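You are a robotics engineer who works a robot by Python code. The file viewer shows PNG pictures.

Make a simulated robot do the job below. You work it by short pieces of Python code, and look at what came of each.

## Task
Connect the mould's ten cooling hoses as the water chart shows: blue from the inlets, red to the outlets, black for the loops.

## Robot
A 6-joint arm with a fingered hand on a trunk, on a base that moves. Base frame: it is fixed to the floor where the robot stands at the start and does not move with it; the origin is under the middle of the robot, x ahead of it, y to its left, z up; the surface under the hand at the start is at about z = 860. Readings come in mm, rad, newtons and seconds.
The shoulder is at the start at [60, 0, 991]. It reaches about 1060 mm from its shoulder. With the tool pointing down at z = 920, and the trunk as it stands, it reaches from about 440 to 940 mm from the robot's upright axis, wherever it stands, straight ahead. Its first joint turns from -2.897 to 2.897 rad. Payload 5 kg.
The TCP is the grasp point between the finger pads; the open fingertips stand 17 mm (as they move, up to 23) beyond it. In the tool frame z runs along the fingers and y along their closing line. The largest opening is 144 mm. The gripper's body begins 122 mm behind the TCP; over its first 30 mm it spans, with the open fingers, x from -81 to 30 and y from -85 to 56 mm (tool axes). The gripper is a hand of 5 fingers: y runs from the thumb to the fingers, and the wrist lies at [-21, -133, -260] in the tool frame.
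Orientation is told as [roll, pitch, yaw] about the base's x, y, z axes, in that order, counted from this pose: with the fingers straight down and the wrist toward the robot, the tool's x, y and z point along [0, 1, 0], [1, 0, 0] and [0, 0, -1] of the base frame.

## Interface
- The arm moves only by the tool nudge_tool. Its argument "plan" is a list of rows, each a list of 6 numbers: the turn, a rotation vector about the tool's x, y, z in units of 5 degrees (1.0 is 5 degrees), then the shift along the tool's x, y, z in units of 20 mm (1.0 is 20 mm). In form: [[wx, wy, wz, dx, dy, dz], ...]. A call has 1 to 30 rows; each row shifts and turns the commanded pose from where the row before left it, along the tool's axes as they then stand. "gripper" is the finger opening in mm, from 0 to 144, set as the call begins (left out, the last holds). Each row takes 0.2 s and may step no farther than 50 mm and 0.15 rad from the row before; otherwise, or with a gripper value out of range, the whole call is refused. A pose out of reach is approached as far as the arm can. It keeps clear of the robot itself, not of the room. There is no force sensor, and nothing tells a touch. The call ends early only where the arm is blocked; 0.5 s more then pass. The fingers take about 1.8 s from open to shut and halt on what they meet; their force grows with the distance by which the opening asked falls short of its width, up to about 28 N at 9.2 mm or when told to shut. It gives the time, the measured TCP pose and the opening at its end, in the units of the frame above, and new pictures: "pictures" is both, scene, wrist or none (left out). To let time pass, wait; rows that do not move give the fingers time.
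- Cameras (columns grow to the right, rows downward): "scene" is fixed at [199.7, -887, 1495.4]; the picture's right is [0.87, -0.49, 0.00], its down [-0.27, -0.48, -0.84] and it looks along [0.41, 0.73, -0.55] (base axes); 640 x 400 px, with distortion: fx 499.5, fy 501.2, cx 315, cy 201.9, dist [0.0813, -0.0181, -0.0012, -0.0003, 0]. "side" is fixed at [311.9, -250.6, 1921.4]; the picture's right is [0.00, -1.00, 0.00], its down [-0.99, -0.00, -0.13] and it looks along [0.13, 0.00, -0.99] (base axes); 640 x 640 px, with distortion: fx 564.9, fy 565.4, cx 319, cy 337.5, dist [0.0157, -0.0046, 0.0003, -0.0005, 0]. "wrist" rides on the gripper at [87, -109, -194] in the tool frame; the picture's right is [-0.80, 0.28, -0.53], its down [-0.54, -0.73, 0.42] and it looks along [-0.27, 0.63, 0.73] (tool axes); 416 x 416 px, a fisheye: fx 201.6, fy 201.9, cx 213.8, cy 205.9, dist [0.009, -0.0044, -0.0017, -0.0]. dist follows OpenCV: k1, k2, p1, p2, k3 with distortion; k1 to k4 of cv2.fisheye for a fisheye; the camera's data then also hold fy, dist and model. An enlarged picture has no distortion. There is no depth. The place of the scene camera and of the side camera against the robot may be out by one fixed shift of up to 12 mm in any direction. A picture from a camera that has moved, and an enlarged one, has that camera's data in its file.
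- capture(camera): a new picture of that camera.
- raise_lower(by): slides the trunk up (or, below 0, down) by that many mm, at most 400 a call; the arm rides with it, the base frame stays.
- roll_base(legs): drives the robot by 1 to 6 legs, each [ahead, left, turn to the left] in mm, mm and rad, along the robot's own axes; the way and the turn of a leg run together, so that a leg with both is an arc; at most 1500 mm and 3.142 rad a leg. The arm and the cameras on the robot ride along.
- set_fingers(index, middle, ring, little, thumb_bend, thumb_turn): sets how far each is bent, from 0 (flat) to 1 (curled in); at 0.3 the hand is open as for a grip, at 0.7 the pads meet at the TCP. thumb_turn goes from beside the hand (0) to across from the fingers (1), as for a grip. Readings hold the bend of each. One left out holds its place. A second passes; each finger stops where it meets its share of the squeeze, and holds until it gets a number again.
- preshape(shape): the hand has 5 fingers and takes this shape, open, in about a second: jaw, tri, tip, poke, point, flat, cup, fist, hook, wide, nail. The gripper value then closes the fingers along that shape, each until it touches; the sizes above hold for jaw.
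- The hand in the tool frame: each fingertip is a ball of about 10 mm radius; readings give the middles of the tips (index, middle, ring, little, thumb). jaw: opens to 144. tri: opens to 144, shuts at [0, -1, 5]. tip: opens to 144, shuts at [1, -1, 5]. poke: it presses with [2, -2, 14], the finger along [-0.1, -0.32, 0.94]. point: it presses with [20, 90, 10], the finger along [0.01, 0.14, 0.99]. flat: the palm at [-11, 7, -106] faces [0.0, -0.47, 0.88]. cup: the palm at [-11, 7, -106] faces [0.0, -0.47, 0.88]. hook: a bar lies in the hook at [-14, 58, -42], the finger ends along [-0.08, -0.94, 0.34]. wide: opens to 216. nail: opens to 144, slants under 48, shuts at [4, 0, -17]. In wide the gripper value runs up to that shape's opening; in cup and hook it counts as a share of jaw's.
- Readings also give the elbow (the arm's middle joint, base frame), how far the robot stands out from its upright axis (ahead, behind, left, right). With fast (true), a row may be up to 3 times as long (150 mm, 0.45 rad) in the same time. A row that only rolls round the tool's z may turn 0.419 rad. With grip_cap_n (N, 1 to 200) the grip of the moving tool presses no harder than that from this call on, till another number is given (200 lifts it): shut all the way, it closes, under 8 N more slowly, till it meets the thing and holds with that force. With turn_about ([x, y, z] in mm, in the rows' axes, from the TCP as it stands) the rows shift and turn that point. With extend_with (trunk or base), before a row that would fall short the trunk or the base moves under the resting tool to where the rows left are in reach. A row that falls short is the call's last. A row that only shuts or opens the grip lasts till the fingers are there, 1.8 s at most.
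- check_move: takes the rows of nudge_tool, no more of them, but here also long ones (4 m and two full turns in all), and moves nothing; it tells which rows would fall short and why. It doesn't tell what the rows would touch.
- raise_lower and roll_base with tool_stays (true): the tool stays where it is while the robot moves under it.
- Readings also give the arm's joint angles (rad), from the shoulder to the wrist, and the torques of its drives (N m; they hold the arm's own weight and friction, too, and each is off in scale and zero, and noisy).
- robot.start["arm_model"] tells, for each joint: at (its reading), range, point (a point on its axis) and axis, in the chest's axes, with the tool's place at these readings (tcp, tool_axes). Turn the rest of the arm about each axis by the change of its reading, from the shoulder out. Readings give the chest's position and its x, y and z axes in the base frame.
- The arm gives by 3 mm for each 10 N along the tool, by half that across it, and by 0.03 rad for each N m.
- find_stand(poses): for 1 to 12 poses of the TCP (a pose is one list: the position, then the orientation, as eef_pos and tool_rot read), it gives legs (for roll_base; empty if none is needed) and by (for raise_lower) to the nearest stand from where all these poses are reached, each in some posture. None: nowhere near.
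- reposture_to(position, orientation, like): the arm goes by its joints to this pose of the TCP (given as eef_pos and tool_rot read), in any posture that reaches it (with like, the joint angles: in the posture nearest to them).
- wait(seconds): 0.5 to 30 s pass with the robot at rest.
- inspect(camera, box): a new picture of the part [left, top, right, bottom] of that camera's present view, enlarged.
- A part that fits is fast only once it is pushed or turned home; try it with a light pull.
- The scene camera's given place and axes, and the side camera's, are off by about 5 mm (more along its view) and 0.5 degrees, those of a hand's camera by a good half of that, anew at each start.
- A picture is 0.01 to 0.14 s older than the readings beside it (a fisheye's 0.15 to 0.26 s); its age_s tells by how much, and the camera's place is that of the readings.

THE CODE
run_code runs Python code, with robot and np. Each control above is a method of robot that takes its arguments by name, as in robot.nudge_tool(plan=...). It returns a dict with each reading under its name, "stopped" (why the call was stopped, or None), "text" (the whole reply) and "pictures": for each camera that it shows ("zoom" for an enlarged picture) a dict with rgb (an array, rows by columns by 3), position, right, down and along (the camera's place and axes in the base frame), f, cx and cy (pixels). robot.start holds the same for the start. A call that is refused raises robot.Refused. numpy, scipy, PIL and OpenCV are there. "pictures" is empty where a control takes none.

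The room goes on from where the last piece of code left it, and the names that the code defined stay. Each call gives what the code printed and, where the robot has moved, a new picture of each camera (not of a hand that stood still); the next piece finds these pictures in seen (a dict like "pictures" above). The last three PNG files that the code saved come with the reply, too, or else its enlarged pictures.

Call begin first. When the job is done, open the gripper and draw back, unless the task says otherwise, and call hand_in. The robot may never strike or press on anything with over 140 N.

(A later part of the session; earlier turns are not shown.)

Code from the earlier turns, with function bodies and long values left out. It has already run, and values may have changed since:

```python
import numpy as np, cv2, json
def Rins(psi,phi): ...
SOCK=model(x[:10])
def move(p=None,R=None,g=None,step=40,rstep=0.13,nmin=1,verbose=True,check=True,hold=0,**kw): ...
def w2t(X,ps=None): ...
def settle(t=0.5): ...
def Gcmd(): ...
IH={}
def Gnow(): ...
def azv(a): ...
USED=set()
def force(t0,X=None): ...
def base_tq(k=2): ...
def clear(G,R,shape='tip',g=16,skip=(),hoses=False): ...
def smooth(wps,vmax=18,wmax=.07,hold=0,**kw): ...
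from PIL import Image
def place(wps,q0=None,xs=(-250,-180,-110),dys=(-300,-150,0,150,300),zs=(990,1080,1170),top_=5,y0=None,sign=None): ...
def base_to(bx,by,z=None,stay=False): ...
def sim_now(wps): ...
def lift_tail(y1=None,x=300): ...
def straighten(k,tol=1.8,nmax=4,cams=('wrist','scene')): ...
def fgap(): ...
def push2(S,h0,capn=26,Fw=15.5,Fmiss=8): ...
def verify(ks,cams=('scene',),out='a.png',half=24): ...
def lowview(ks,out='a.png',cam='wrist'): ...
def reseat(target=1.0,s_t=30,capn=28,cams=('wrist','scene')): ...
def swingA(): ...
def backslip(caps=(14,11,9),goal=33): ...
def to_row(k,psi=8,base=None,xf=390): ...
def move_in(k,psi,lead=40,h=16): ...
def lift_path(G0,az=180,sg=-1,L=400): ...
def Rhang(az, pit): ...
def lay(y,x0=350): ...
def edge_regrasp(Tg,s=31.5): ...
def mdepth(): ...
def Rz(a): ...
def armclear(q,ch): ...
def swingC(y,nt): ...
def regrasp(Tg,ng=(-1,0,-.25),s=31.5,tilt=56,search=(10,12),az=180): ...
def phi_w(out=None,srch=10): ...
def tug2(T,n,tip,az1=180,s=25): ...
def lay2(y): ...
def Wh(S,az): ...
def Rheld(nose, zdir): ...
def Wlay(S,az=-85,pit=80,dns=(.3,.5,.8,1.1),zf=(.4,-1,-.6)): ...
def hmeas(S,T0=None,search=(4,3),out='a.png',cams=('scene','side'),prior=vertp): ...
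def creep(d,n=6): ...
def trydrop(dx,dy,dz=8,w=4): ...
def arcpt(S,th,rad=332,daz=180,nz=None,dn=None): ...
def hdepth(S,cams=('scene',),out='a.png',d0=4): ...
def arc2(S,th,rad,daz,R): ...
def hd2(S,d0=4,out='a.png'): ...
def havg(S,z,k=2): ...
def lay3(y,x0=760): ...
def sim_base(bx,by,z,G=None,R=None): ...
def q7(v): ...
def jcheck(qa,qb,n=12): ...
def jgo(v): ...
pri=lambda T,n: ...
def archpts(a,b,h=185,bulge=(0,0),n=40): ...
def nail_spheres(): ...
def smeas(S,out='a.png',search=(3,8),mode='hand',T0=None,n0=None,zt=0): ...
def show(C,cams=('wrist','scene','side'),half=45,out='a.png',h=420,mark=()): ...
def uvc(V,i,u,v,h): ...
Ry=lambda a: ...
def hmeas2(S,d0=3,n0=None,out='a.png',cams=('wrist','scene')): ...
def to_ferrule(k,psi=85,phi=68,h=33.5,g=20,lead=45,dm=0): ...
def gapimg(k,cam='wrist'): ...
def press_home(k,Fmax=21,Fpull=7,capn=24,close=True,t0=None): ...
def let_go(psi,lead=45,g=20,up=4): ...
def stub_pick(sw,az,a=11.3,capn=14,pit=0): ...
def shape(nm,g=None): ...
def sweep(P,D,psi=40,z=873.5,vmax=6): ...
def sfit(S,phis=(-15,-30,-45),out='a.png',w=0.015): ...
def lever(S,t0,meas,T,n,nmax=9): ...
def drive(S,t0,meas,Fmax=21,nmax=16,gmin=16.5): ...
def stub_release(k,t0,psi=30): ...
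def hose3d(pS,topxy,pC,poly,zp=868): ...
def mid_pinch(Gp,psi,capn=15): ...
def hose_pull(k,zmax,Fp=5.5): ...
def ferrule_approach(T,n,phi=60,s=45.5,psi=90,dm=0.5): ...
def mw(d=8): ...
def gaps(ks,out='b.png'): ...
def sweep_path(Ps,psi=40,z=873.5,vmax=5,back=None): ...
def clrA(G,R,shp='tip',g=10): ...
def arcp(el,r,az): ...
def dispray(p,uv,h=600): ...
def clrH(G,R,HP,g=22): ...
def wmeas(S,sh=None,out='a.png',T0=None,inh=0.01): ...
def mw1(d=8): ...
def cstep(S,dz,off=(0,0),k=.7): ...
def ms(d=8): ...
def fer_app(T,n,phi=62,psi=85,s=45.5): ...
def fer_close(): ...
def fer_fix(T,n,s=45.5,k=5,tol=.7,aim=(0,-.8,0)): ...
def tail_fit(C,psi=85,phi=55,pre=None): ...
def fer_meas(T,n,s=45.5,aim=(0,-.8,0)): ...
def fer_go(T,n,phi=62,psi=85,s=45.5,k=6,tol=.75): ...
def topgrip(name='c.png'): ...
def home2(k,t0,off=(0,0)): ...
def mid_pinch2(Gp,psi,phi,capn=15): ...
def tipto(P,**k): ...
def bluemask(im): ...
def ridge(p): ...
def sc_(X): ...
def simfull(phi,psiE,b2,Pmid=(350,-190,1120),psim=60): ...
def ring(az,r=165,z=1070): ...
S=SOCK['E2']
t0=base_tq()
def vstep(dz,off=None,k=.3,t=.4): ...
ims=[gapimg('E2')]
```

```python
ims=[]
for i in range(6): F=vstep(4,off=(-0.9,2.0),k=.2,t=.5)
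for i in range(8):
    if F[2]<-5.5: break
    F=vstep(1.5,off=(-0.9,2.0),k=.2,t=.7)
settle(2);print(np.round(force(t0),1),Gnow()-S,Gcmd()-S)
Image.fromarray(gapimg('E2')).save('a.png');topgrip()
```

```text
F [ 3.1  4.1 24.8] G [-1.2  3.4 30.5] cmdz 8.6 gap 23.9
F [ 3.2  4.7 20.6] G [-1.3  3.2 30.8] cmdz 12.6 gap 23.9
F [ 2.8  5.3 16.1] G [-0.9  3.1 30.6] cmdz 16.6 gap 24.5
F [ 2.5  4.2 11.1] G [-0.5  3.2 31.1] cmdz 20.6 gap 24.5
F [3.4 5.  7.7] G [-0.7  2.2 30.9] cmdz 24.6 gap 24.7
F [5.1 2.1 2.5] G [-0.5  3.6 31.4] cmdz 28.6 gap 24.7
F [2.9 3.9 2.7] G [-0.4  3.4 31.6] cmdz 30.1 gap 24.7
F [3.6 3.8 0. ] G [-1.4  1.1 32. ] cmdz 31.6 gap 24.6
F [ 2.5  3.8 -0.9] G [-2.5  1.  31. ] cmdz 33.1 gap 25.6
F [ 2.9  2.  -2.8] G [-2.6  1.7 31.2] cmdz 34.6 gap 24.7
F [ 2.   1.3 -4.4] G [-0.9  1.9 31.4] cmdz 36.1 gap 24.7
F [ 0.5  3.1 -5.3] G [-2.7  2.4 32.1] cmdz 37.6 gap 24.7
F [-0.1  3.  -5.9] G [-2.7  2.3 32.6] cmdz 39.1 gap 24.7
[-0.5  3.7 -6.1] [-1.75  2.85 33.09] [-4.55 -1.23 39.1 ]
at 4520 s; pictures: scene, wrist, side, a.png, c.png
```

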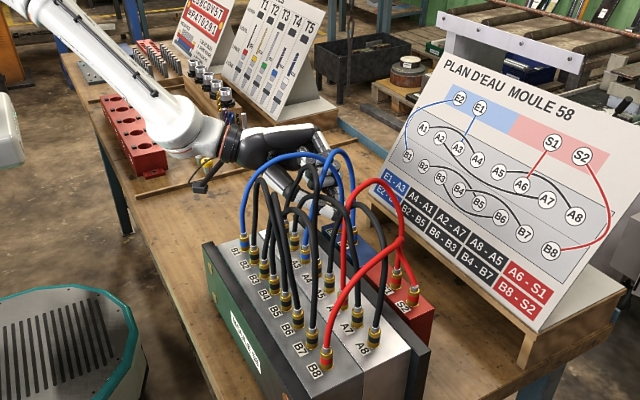

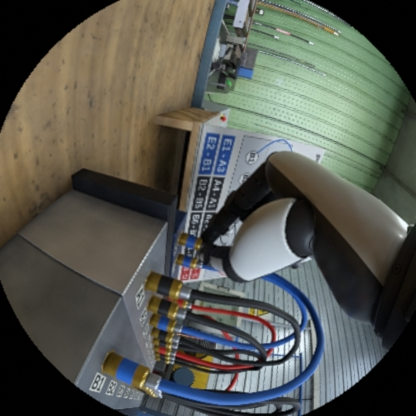

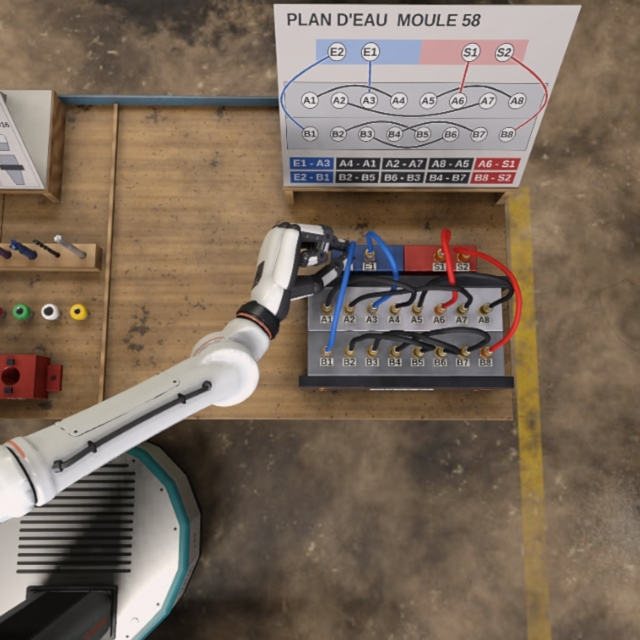

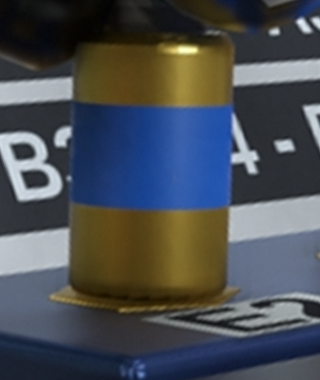

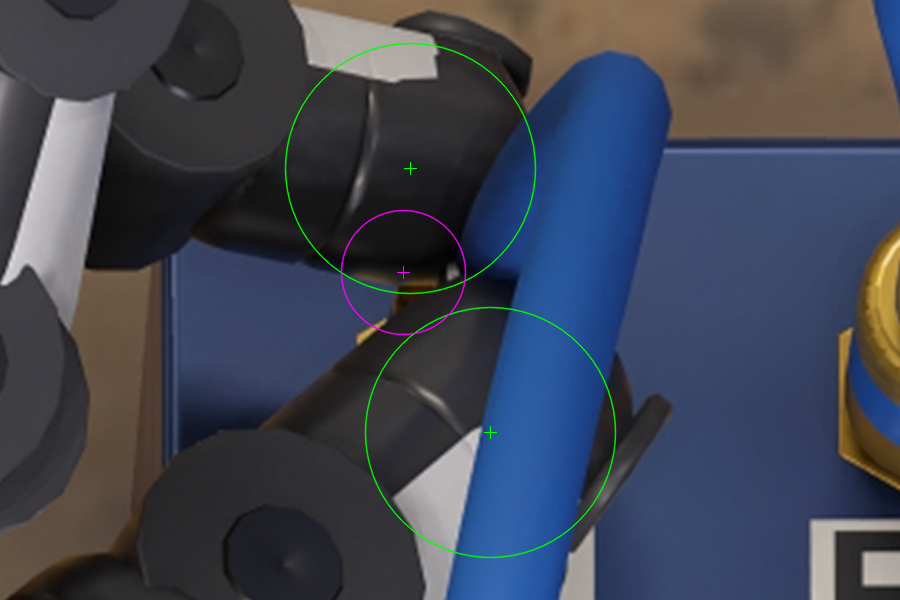

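```python
ims=[]
for i in range(6):
    F=vstep(1.5,t=1.0);ims.append(gapimg('E2'))
    if F[2]<-12.5 or F[2]>-3 or Gnow()[2]-S[2]>36.5: break
Image.fromarray(np.hstack(ims)).save('a.png');topgrip()
```

```text
F [-1.2  4.7 -8.3] G [-2.1  3.  34.1] cmdz 40.6 gap 23.8
F [-0.5  6.4 -7.2] G [-3.1  2.2 38. ] cmdz 42.1 gap 24.8
at 4524 s; pictures: scene, wrist, side, a.png, c.png
```

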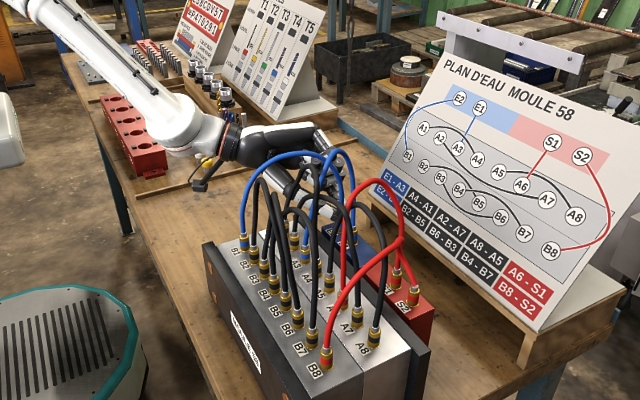

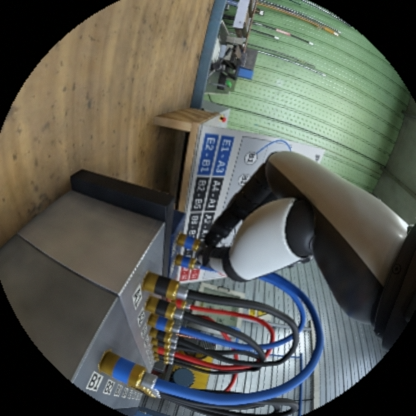

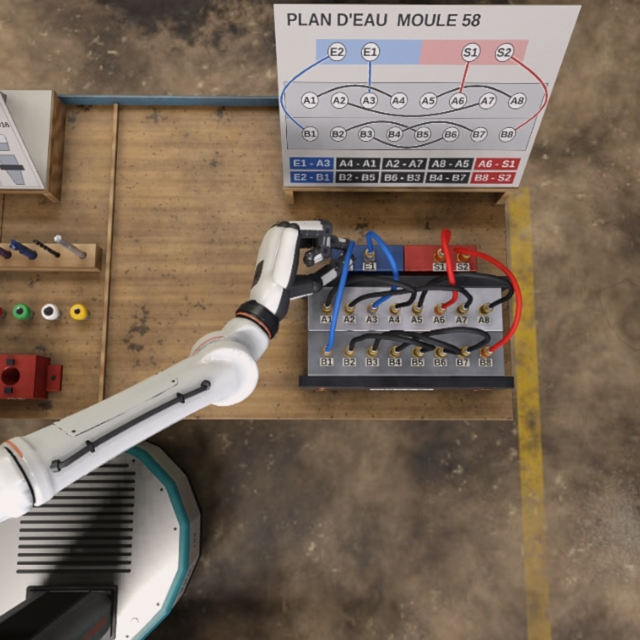

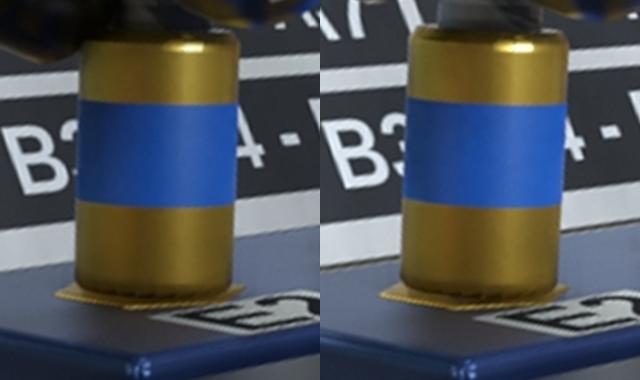

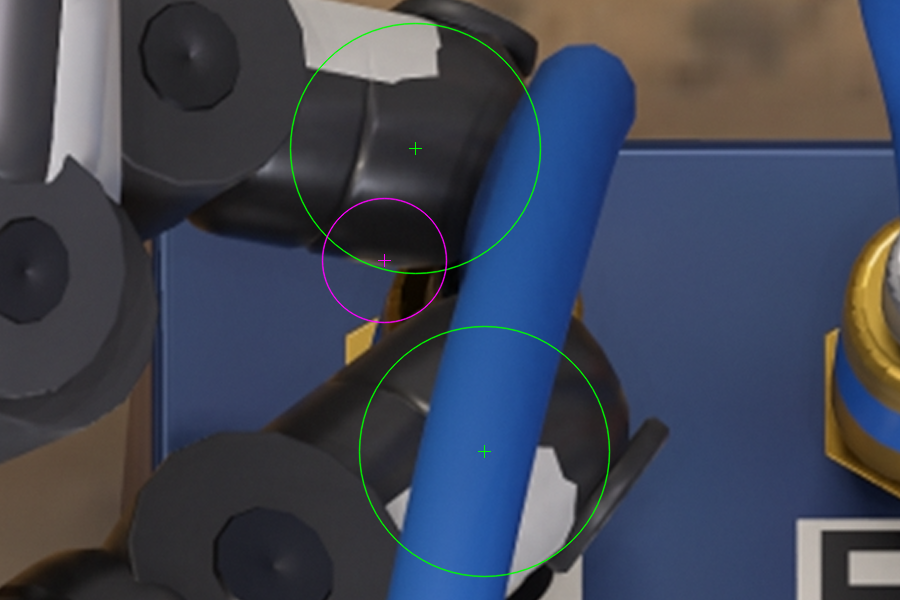

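```python
creep(Gnow()-Gcmd(),n=3);settle(.5);print(np.round(force(t0),1))
let_go(18,45,g=18,up=4);USED.add('E2')
V=to_ferrule('E2',psi=18,phi=64,lead=40,g=18);topgrip()
```

```text
[-0.9  1.4 -0.6]
{'E1': 20, 'manifold': 23, 'A1': 26}
sim margin 0.89 s6 0.50 [ 0.96  0.94  1.24 -0.91 -0.5  -0.31]
err [-0.57 -0.16 -0.64] [-0.57  1.3  32.74]
at 4534 s; pictures: scene, wrist, side, a.png, c.png
```

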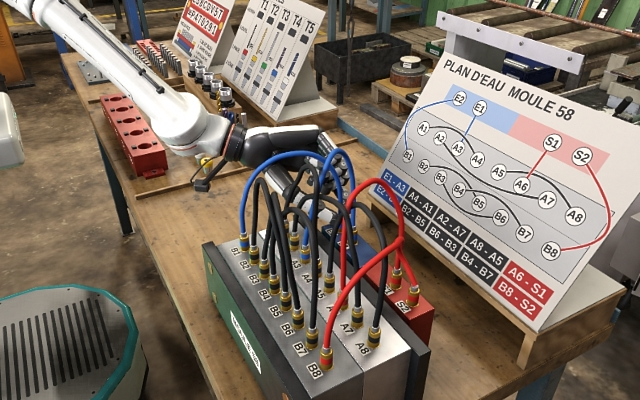

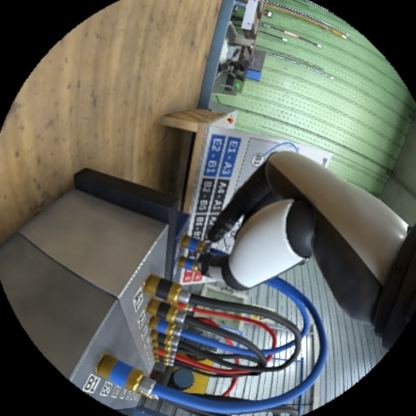

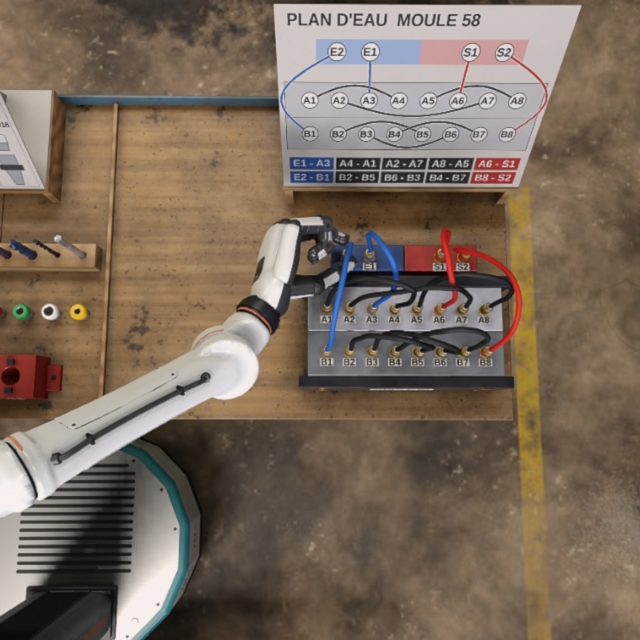

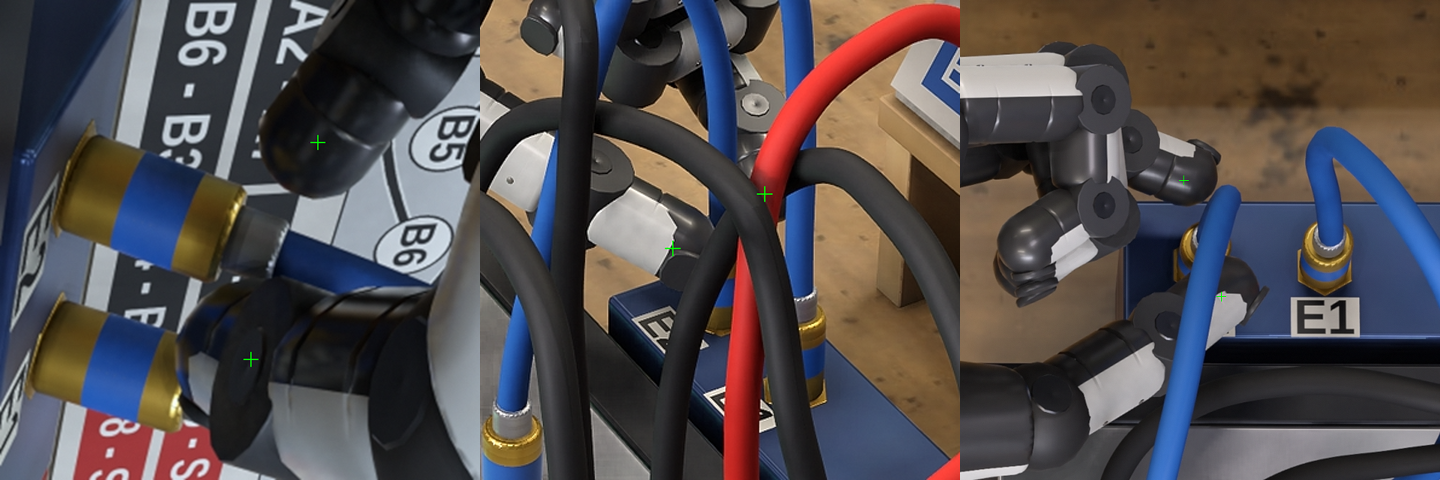

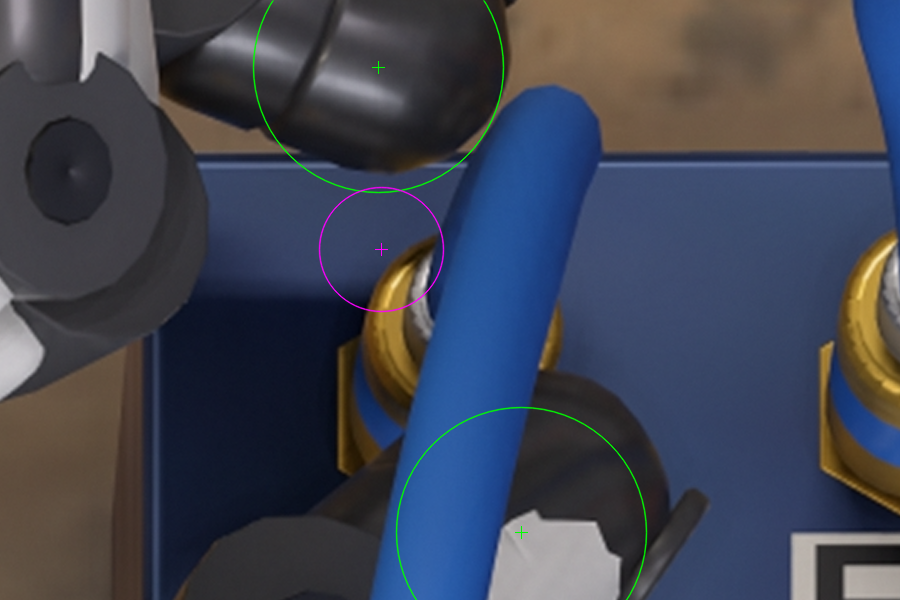

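```python
creep([-1.8,-0.5,0],n=3);settle(.6);t0=base_tq();IH['T']=w2t(S+[0,0,20])
move(g=0,verbose=False,hold=2,grip_cap_n=6);move(g=0,verbose=False,hold=2,grip_cap_n=24);print(fgap(),np.round(force(t0),1),Gnow()-S,Gcmd()-S)
c0=Gcmd().copy()
for i in range(8):
    F=vstep(-4,t=.5)
    if F[2]>22 or fgap()<21: break
ims=[gapimg('E2')]
creep(c0-Gcmd()+[0,0,-2],n=8);F=vstep(0,t=.5)
for i in range(9):
    F=vstep(1.7,t=.8);ims.append(gapimg('E2'))
    if F[2]<-12 or Gnow()[2]-S[2]>35.5: break
Image.fromarray(np.hstack([i[60:340,40:280] for i in ims[:1]+ims[-5:]])).save('a.png');topgrip()
```

```text
26.53657852851418 [-0.4  0.9  2.8] [-2.5   1.87 32.19] [-1.43  0.87 33.3 ]
F [1.7 0.6 6.7] G [ 0.8  2.5 32.1] cmdz 29.3 gap 26.6
F [ 1.   1.2 10.5] G [ 0.7  1.4 30.7] cmdz 25.3 gap 26.6
F [ 0.1  1.9 14.2] G [ 0.6  1.9 31. ] cmdz 21.3 gap 25.9
F [ 1.2  0.4 17.1] G [ 0.6  2.  30.5] cmdz 17.3 gap 25.9
F [-0.6  1.6 22.4] G [ 0.3  2.2 31.2] cmdz 13.3 gap 27.1
F [1.  0.5 3.6] G [ 0.5  1.7 31.9] cmdz 31.3 gap 25.5
F [-0.2  1.6  1.9] G [-0.9  1.2 31.6] cmdz 33.0 gap 25.3
F [-0.9  1.  -2.1] G [-0.6  2.5 32.8] cmdz 34.7 gap 23.7
F [-1.3  2.1 -7.2] G [-1.   2.5 32.6] cmdz 36.4 gap 23.7
F [-1.6  1.4 -8.5] G [-1.   1.3 32.9] cmdz 38.1 gap 23.7
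F [ -1.9   1.  -13.9] G [-1.4  1.4 34.8] cmdz 39.8 gap 23.7
at 4554 s; pictures: scene, wrist, side, a.png, c.png
```

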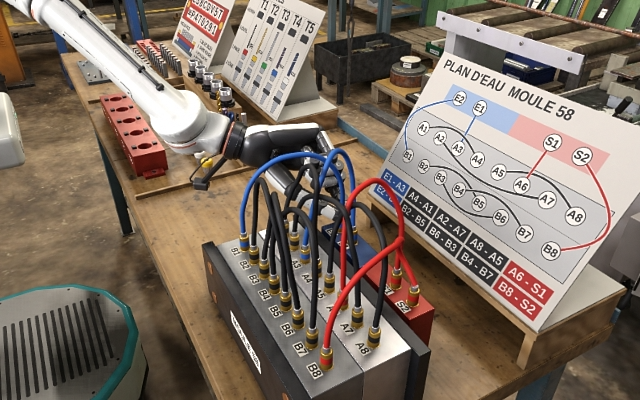

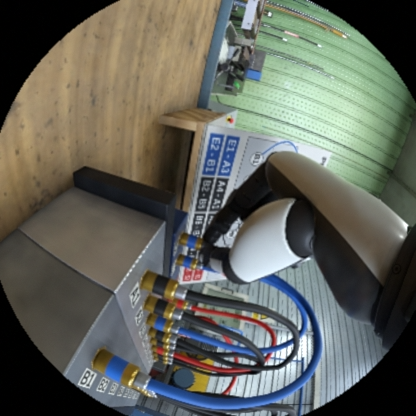

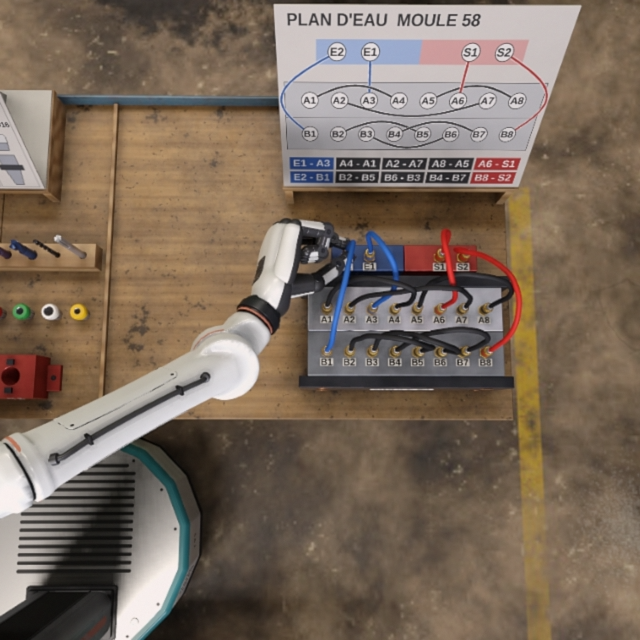

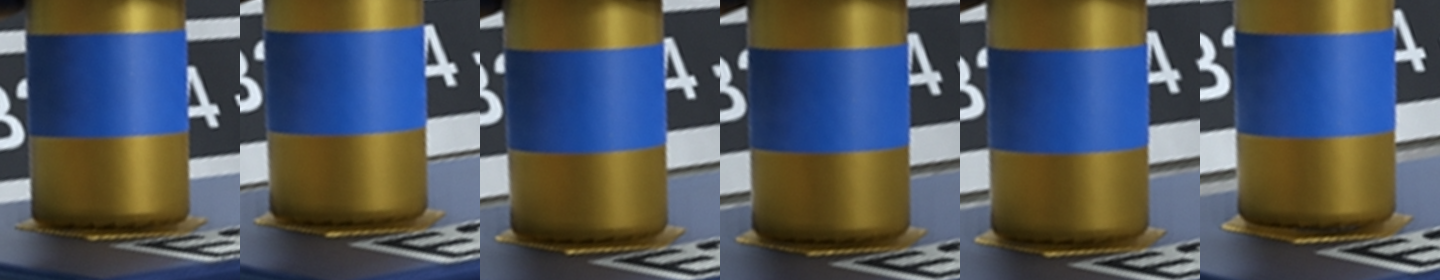

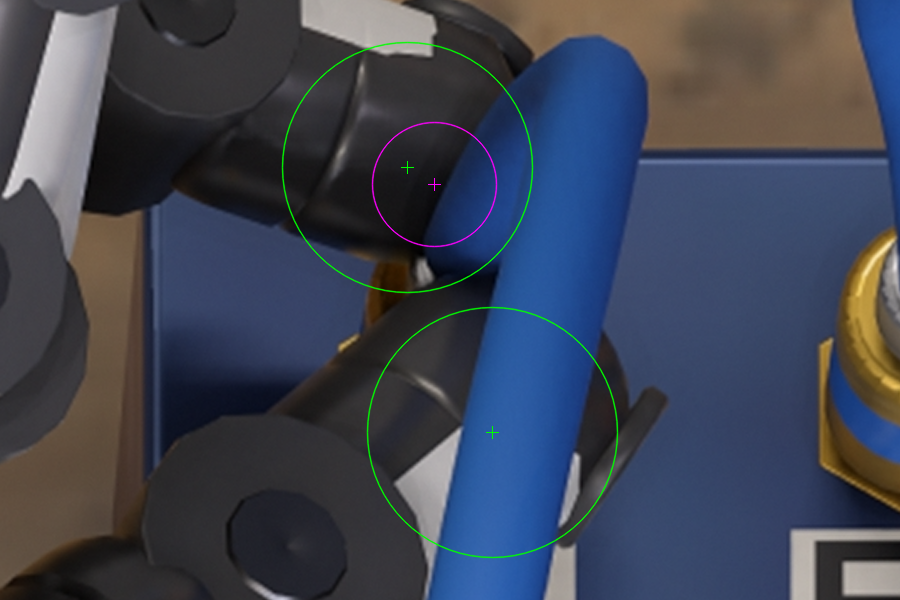

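```python
F=vstep(0,t=1.5);ims=[gapimg('E2')]
creep(c0-Gcmd()+[0,0,-2],n=4);F=vstep(0,t=.5);ims.append(gapimg('E2'))
for i in range(7):
    F=vstep(-4,t=.5)
    if F[2]>20 or fgap()<21: break
ims.append(gapimg('E2'))
Image.fromarray(np.hstack(ims)).save('a.png')
```

```text
F [ -3.3   2.  -13.1] G [-1.4  1.3 34.9] cmdz 39.8 gap 23.7
F [ 0.3 -0.5  1.7] G [-1.1  2.5 33.5] cmdz 31.3 gap 23.6
F [1.3 0.3 5.9] G [-0.1  1.5 32.8] cmdz 27.3 gap 23.6
F [ 0.2  1.5 10.6] G [-0.3  2.1 32.7] cmdz 23.3 gap 25.1
F [-0.6  1.6 14.5] G [-0.4  1.1 32.1] cmdz 19.3 gap 25.1
F [-2.6  3.  18.5] G [ 0.7  1.5 31.6] cmdz 15.3 gap 24.6
F [-3.   3.4 22.3] G [ 1.1  2.2 31.6] cmdz 11.3 gap 24.6
at 4563 s; pictures: scene, wrist, side, a.png
```

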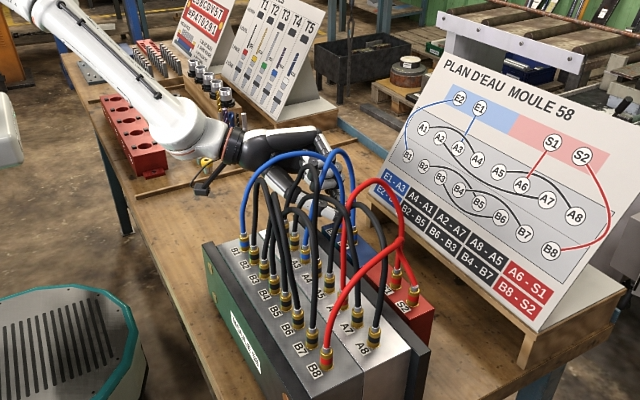

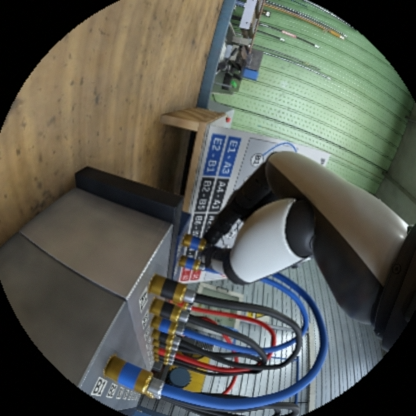

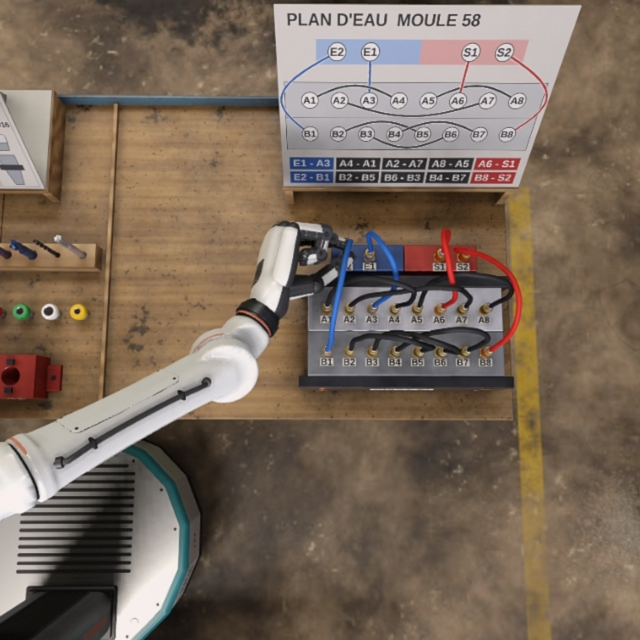

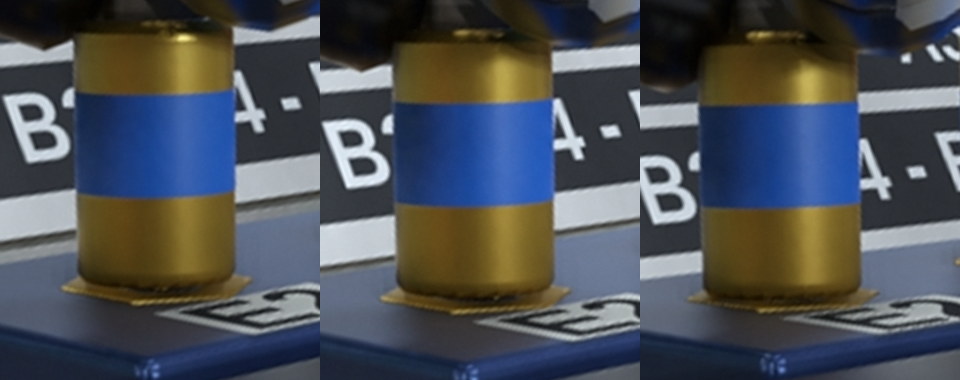

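```python
creep(c0-Gcmd()+[0,0,-3],n=6);F=vstep(0,t=.5)
let_go(18,70,g=18,up=10);settle()
gaps(['E2','E1','A1','B1'])
```

```text
F [0.8 1.  2.8] G [-0.3  2.8 30.4] cmdz 30.3 gap 24.8
at 4571 s; pictures: scene, wrist, side, b.png
```

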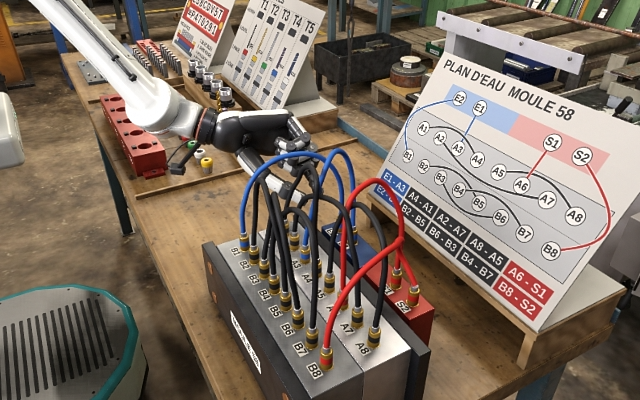

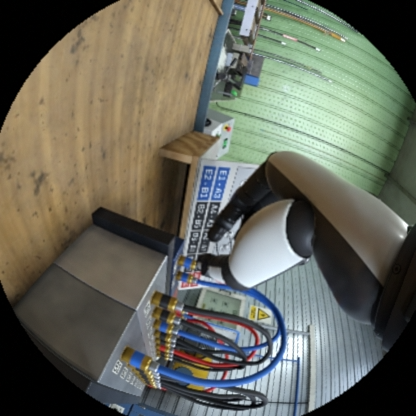

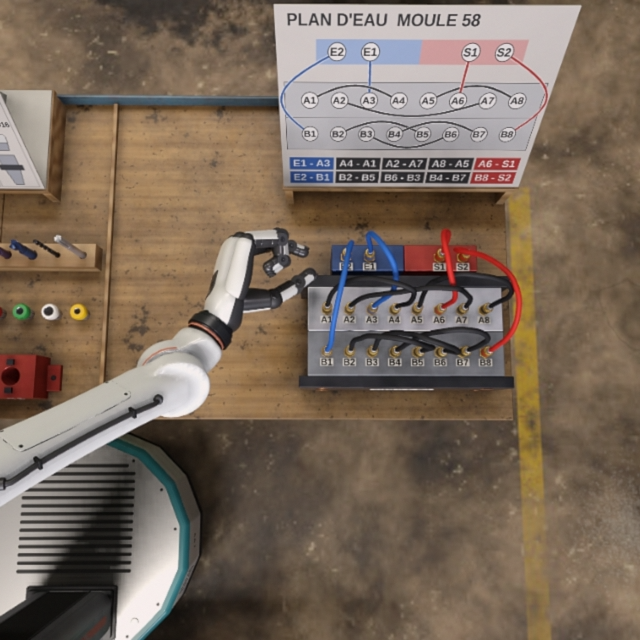

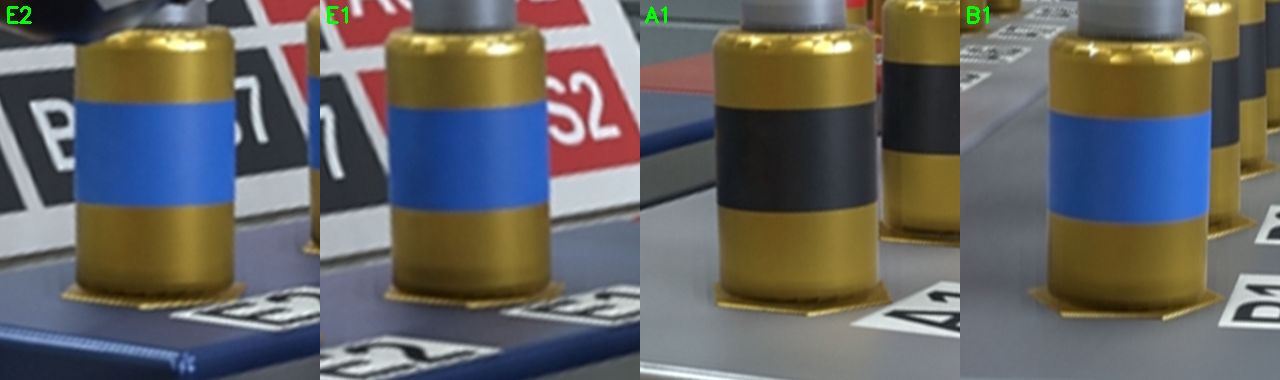

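```python
S=SOCK['B1']
for psi in (30,45,60,75):
    R=Rins(psi,64);print(psi,clear(S+[0,0,33],R,'tip',18,skip=('B1',)))
R=Rins(50,64);res=place([(np.array([470,-150,1040.]),Rins(30,64)),(S+azv(140)*70+[0,0,45],R),(S+[0,0,33],R)],xs=(-250,-200,-150,-100),dys=(150,250,330,420),zs=(1175,),y0=0)
```

```text
30 {'B2': 14, 'mould': 22, 'A1': 38}
45 {'B2': 9, 'mould': 22, 'A1': 40}
60 {'B2': 6, 'mould': 22, 'B3': 42}
75 {'B2': 4, 'mould': 22, 'B3': 41}
  0.82 base(-250,330,1175) m0.82 s6 0.84 [ 0.68  0.62  1.74 -0.51 -0.59 -0.65] [ 1.01  0.92  1.3  -1.25 -1.07  0.02]
  0.75 base(-150,420,1175) m0.75 s6 1.02 [ 0.92  0.61  1.76 -0.81 -0.75 -0.41] [ 1.21  1.03  1.1  -1.35 -1.27  0.18]
  0.70 base(-100,420,1175) m0.70 s6 1.09 [ 1.    0.55  1.87 -0.83 -0.83 -0.41] [ 1.28  0.98  1.19 -1.34 -1.34  0.15]
  0.68 base(-200,330,1175) m0.68 s6 0.92 [ 0.74  0.54  1.88 -0.53 -0.68 -0.64] [ 1.08  0.86  1.42 -1.24 -1.14 -0.03]
  0.63 base(-250,250,1175) m0.63 s6 0.83 [ 0.56  0.52  1.91 -0.23 -0.62 -0.86] [ 0.94  0.76  1.6  -1.11 -1.03 -0.18]
at 4571 s; pictures: none, as the robot has not moved
```

```python
W=[(np.array([530,-170,1040.]),Rins(22,64)),(np.array([470,-140,1040.]),Rins(30,64))];assert sim_now(W);smooth(W,vmax=15,wmax=.05);settle()
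assert sim_base(-230,330,1175);base_to(-230,330,1175,stay=True)
W=[(S+azv(125)*110+[0,0,55],Rins(45,64))];assert sim_now(W);smooth(W,vmax=15,wmax=.05);settle()
V=to_ferrule('B1',psi=45,phi=64,lead=50,g=16);topgrip()
```

```text
sim margin 0.59 s6 0.68 [ 1.06  0.47  1.98 -0.84 -0.89 -0.41]
base sim margin 0.60 s6 0.62 [ 0.68  0.58  1.82 -0.47 -0.62 -0.68]
base [-226.0, 331.0, 0.005] None [0.684, 0.562, 0.0, 1.831, -0.469, -0.62, -0.689]
chest [-226.8, 327.4, 1171.9] G [ 472.89 -140.07 1037.06] q [ 0.68  0.56  1.83 -0.47 -0.62 -0.69]
sim margin 0.67 s6 0.83 [ 1.03  0.56  1.88 -1.03 -1.05 -0.28]
{'B2': 10, 'mould': 23, 'A1': 40}
sim margin 0.91 s6 1.00 [ 1.02  0.84  1.45 -1.17 -1.   -0.09]
err [-1.06 -0.71 -0.56] [ 1.63  1.28 34.06]
at 4590 s; pictures: scene, wrist, side, a.png, c.png
```

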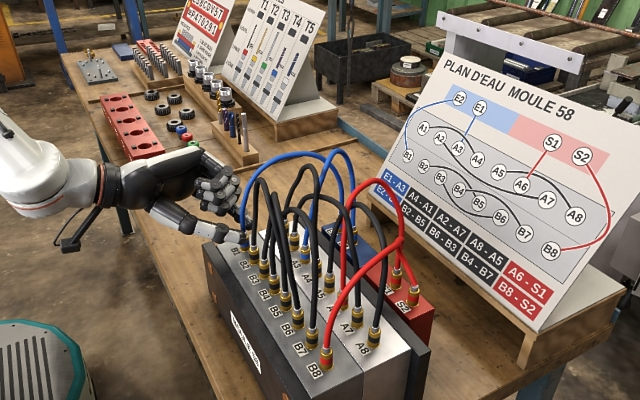

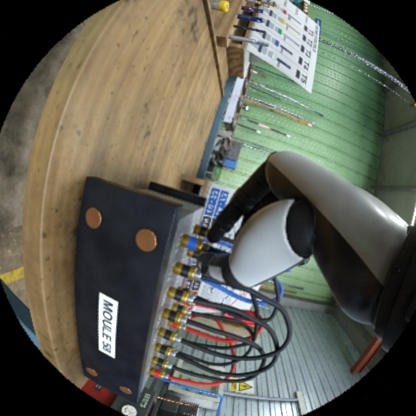

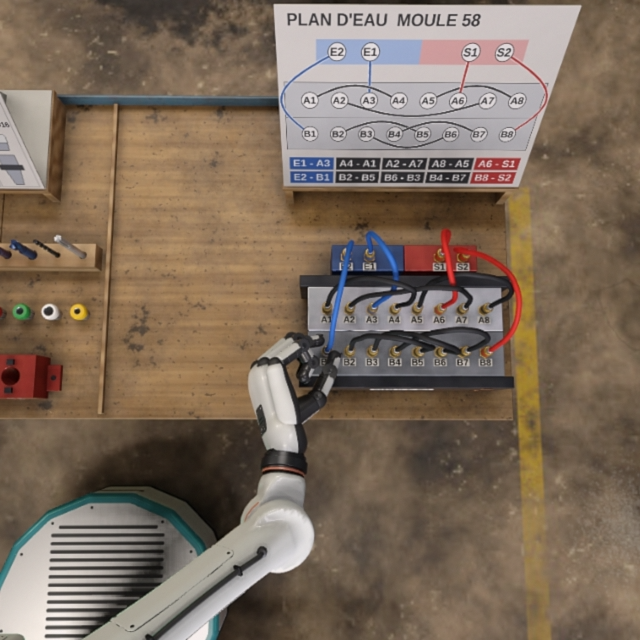

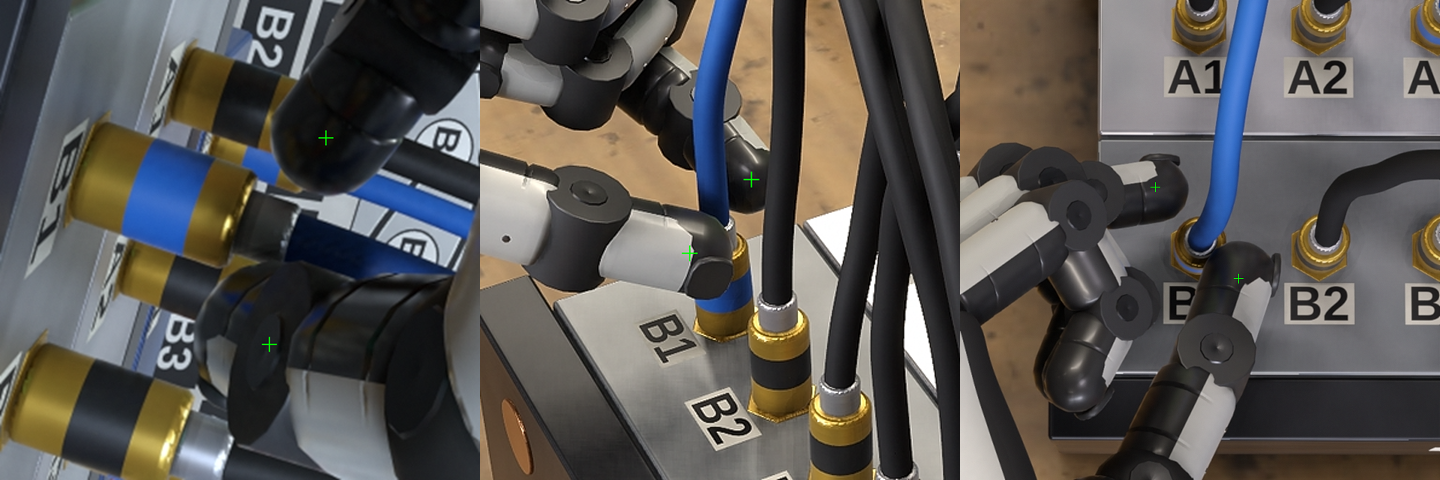

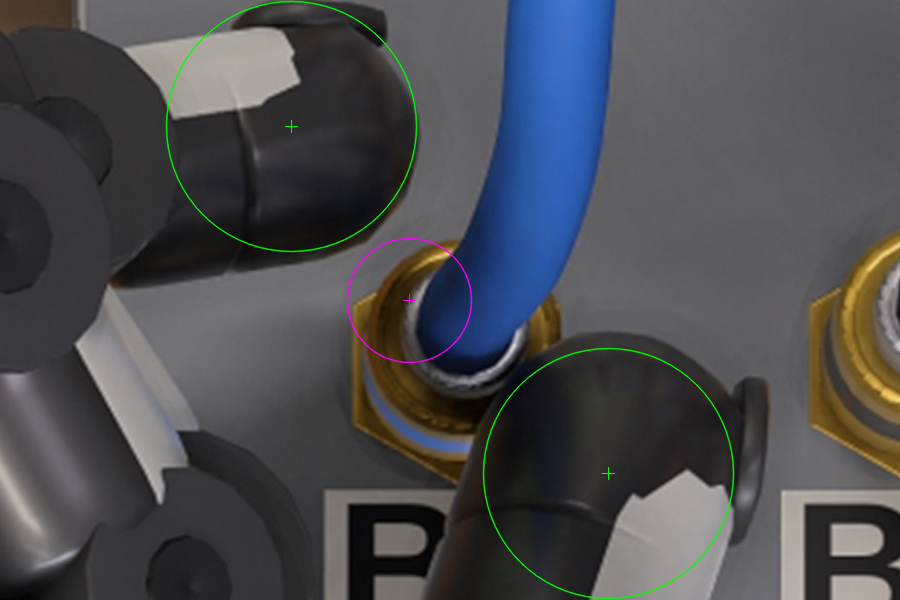

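```python
creep([-2.2,-1.2,-1.5],n=3);settle(.6);t0=base_tq();IH['T']=w2t(S+[0,0,20])
move(g=0,verbose=False,hold=2,grip_cap_n=6);move(g=0,verbose=False,hold=2,grip_cap_n=24);print(fgap(),np.round(force(t0),1),Gnow()-S,Gcmd()-S)
c0=Gcmd().copy();ims=[gapimg('B1')]
for i in range(10):
    F=vstep(1.5,t=.8);ims.append(gapimg('B1'))
    if F[2]<-10.5 or Gnow()[2]-S[2]>35.5: break
F=vstep(0,t=1.5);ims.append(gapimg('B1'))
creep(c0-Gcmd(),n=4);F=vstep(0,t=.5)
Image.fromarray(np.hstack([i[60:340,40:280] for i in ims[:1]+ims[-5:]])).save('a.png');topgrip()
```

```text
26.79197641085853 [1.1 0.2 0.8] [-2.75  0.21 32.91] [-1.9   0.45 32.46]
F [-0.3  0.9 -4.1] G [-2.6 -2.  33.2] cmdz 34.0 gap 26.8
F [ 1.1  0.5 -9.1] G [-2.9 -2.3 33.6] cmdz 35.5 gap 26.8
F [  1.4   0.3 -11.4] G [-2.5 -2.7 34.2] cmdz 37.0 gap 25.2
F [ 0.4  0.2 -9.4] G [-2.1 -2.3 34.4] cmdz 37.0 gap 25.2
F [1.5 0.3 2.3] G [-2.5 -1.3 33.3] cmdz 32.5 gap 25.8
at 4604 s; pictures: scene, wrist, side, a.png, c.png
```

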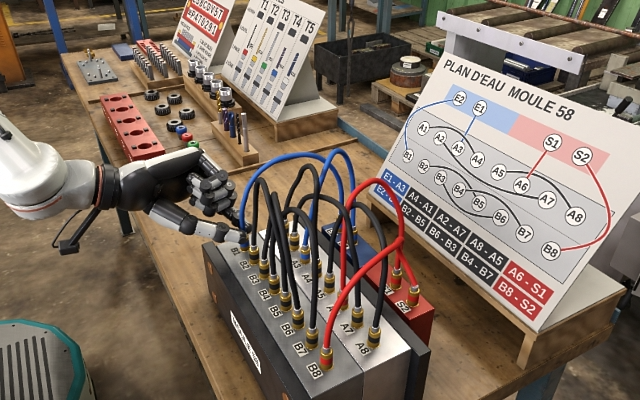

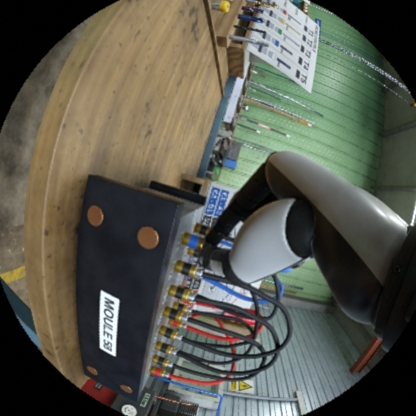

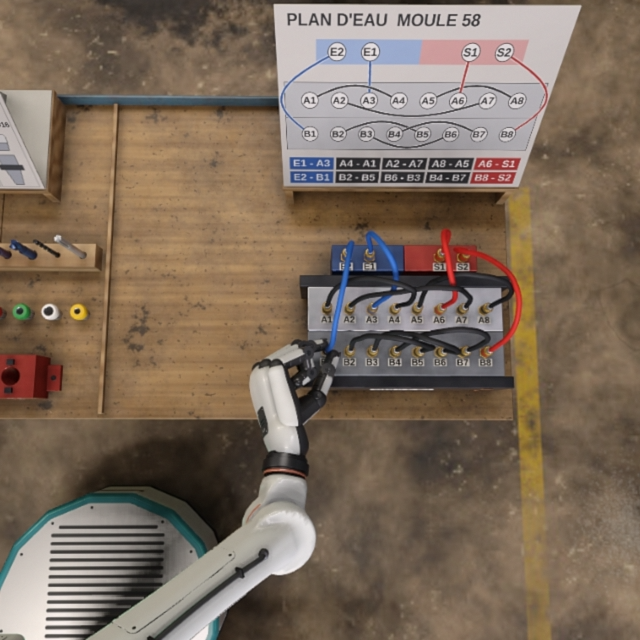

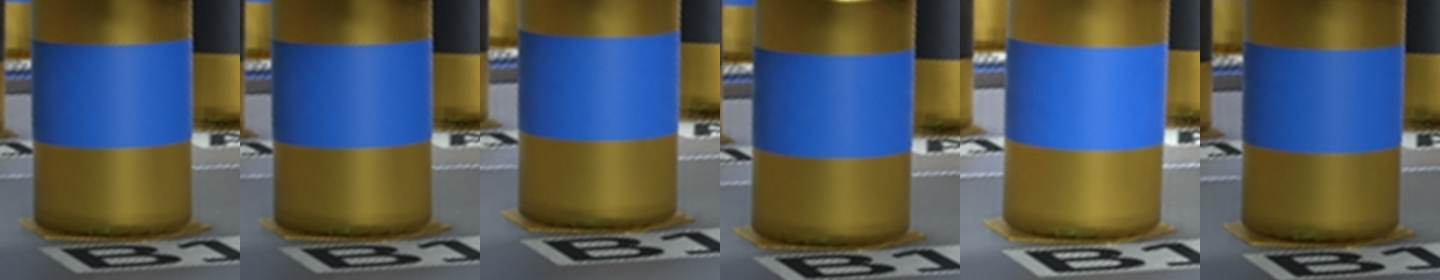

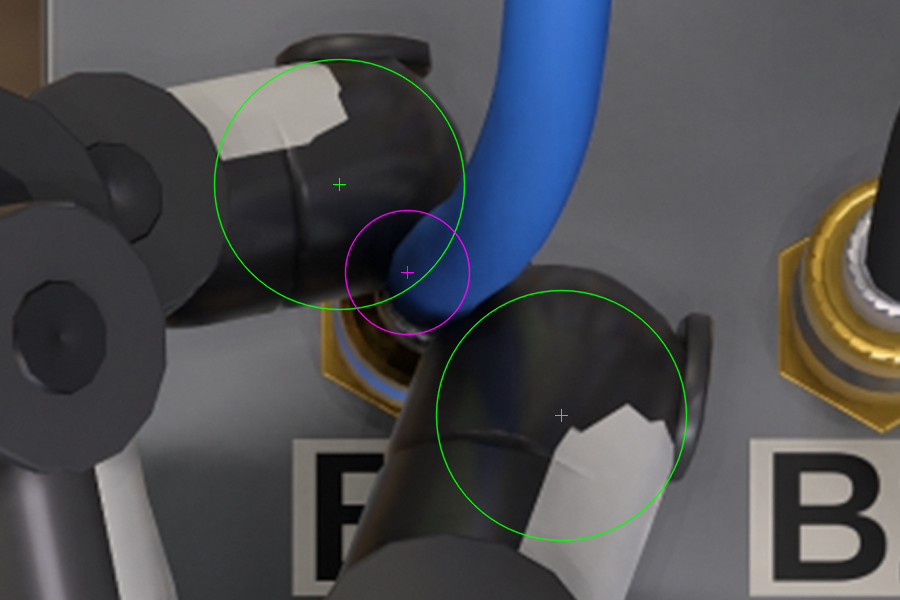

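```python
for i in range(7):
    F=vstep(-3,t=.5)
    if F[2]>19 or fgap()<21: break
im=gapimg('B1')
creep(c0-Gcmd()+[0,0,-1],n=5);F=vstep(0,t=.5)
let_go(45,70,g=16,up=10);settle()
Image.fromarray(np.hstack([im,gapimg('B1')])).save('a.png')
```

```text
F [1.2 0.1 5.7] G [-2.4 -1.2 33. ] cmdz 29.5 gap 25.8
F [ 1.2  0.7 10.7] G [-2.7 -1.7 33.2] cmdz 26.5 gap 24.4
F [ 2.4  0.5 12.8] G [-1.9 -0.9 31.8] cmdz 23.5 gap 23.9
F [ 2.7  1.8 16.3] G [-2.5 -0.6 32.6] cmdz 20.5 gap 24.3
F [ 1.2  1.5 19.4] G [-2.9 -0.2 32.4] cmdz 17.5 gap 24.8
F [ 2.6  0.5 -0.5] G [-1.4 -0.1 32.3] cmdz 31.5 gap 24.8
at 4617 s; pictures: scene, wrist, side, a.png
```

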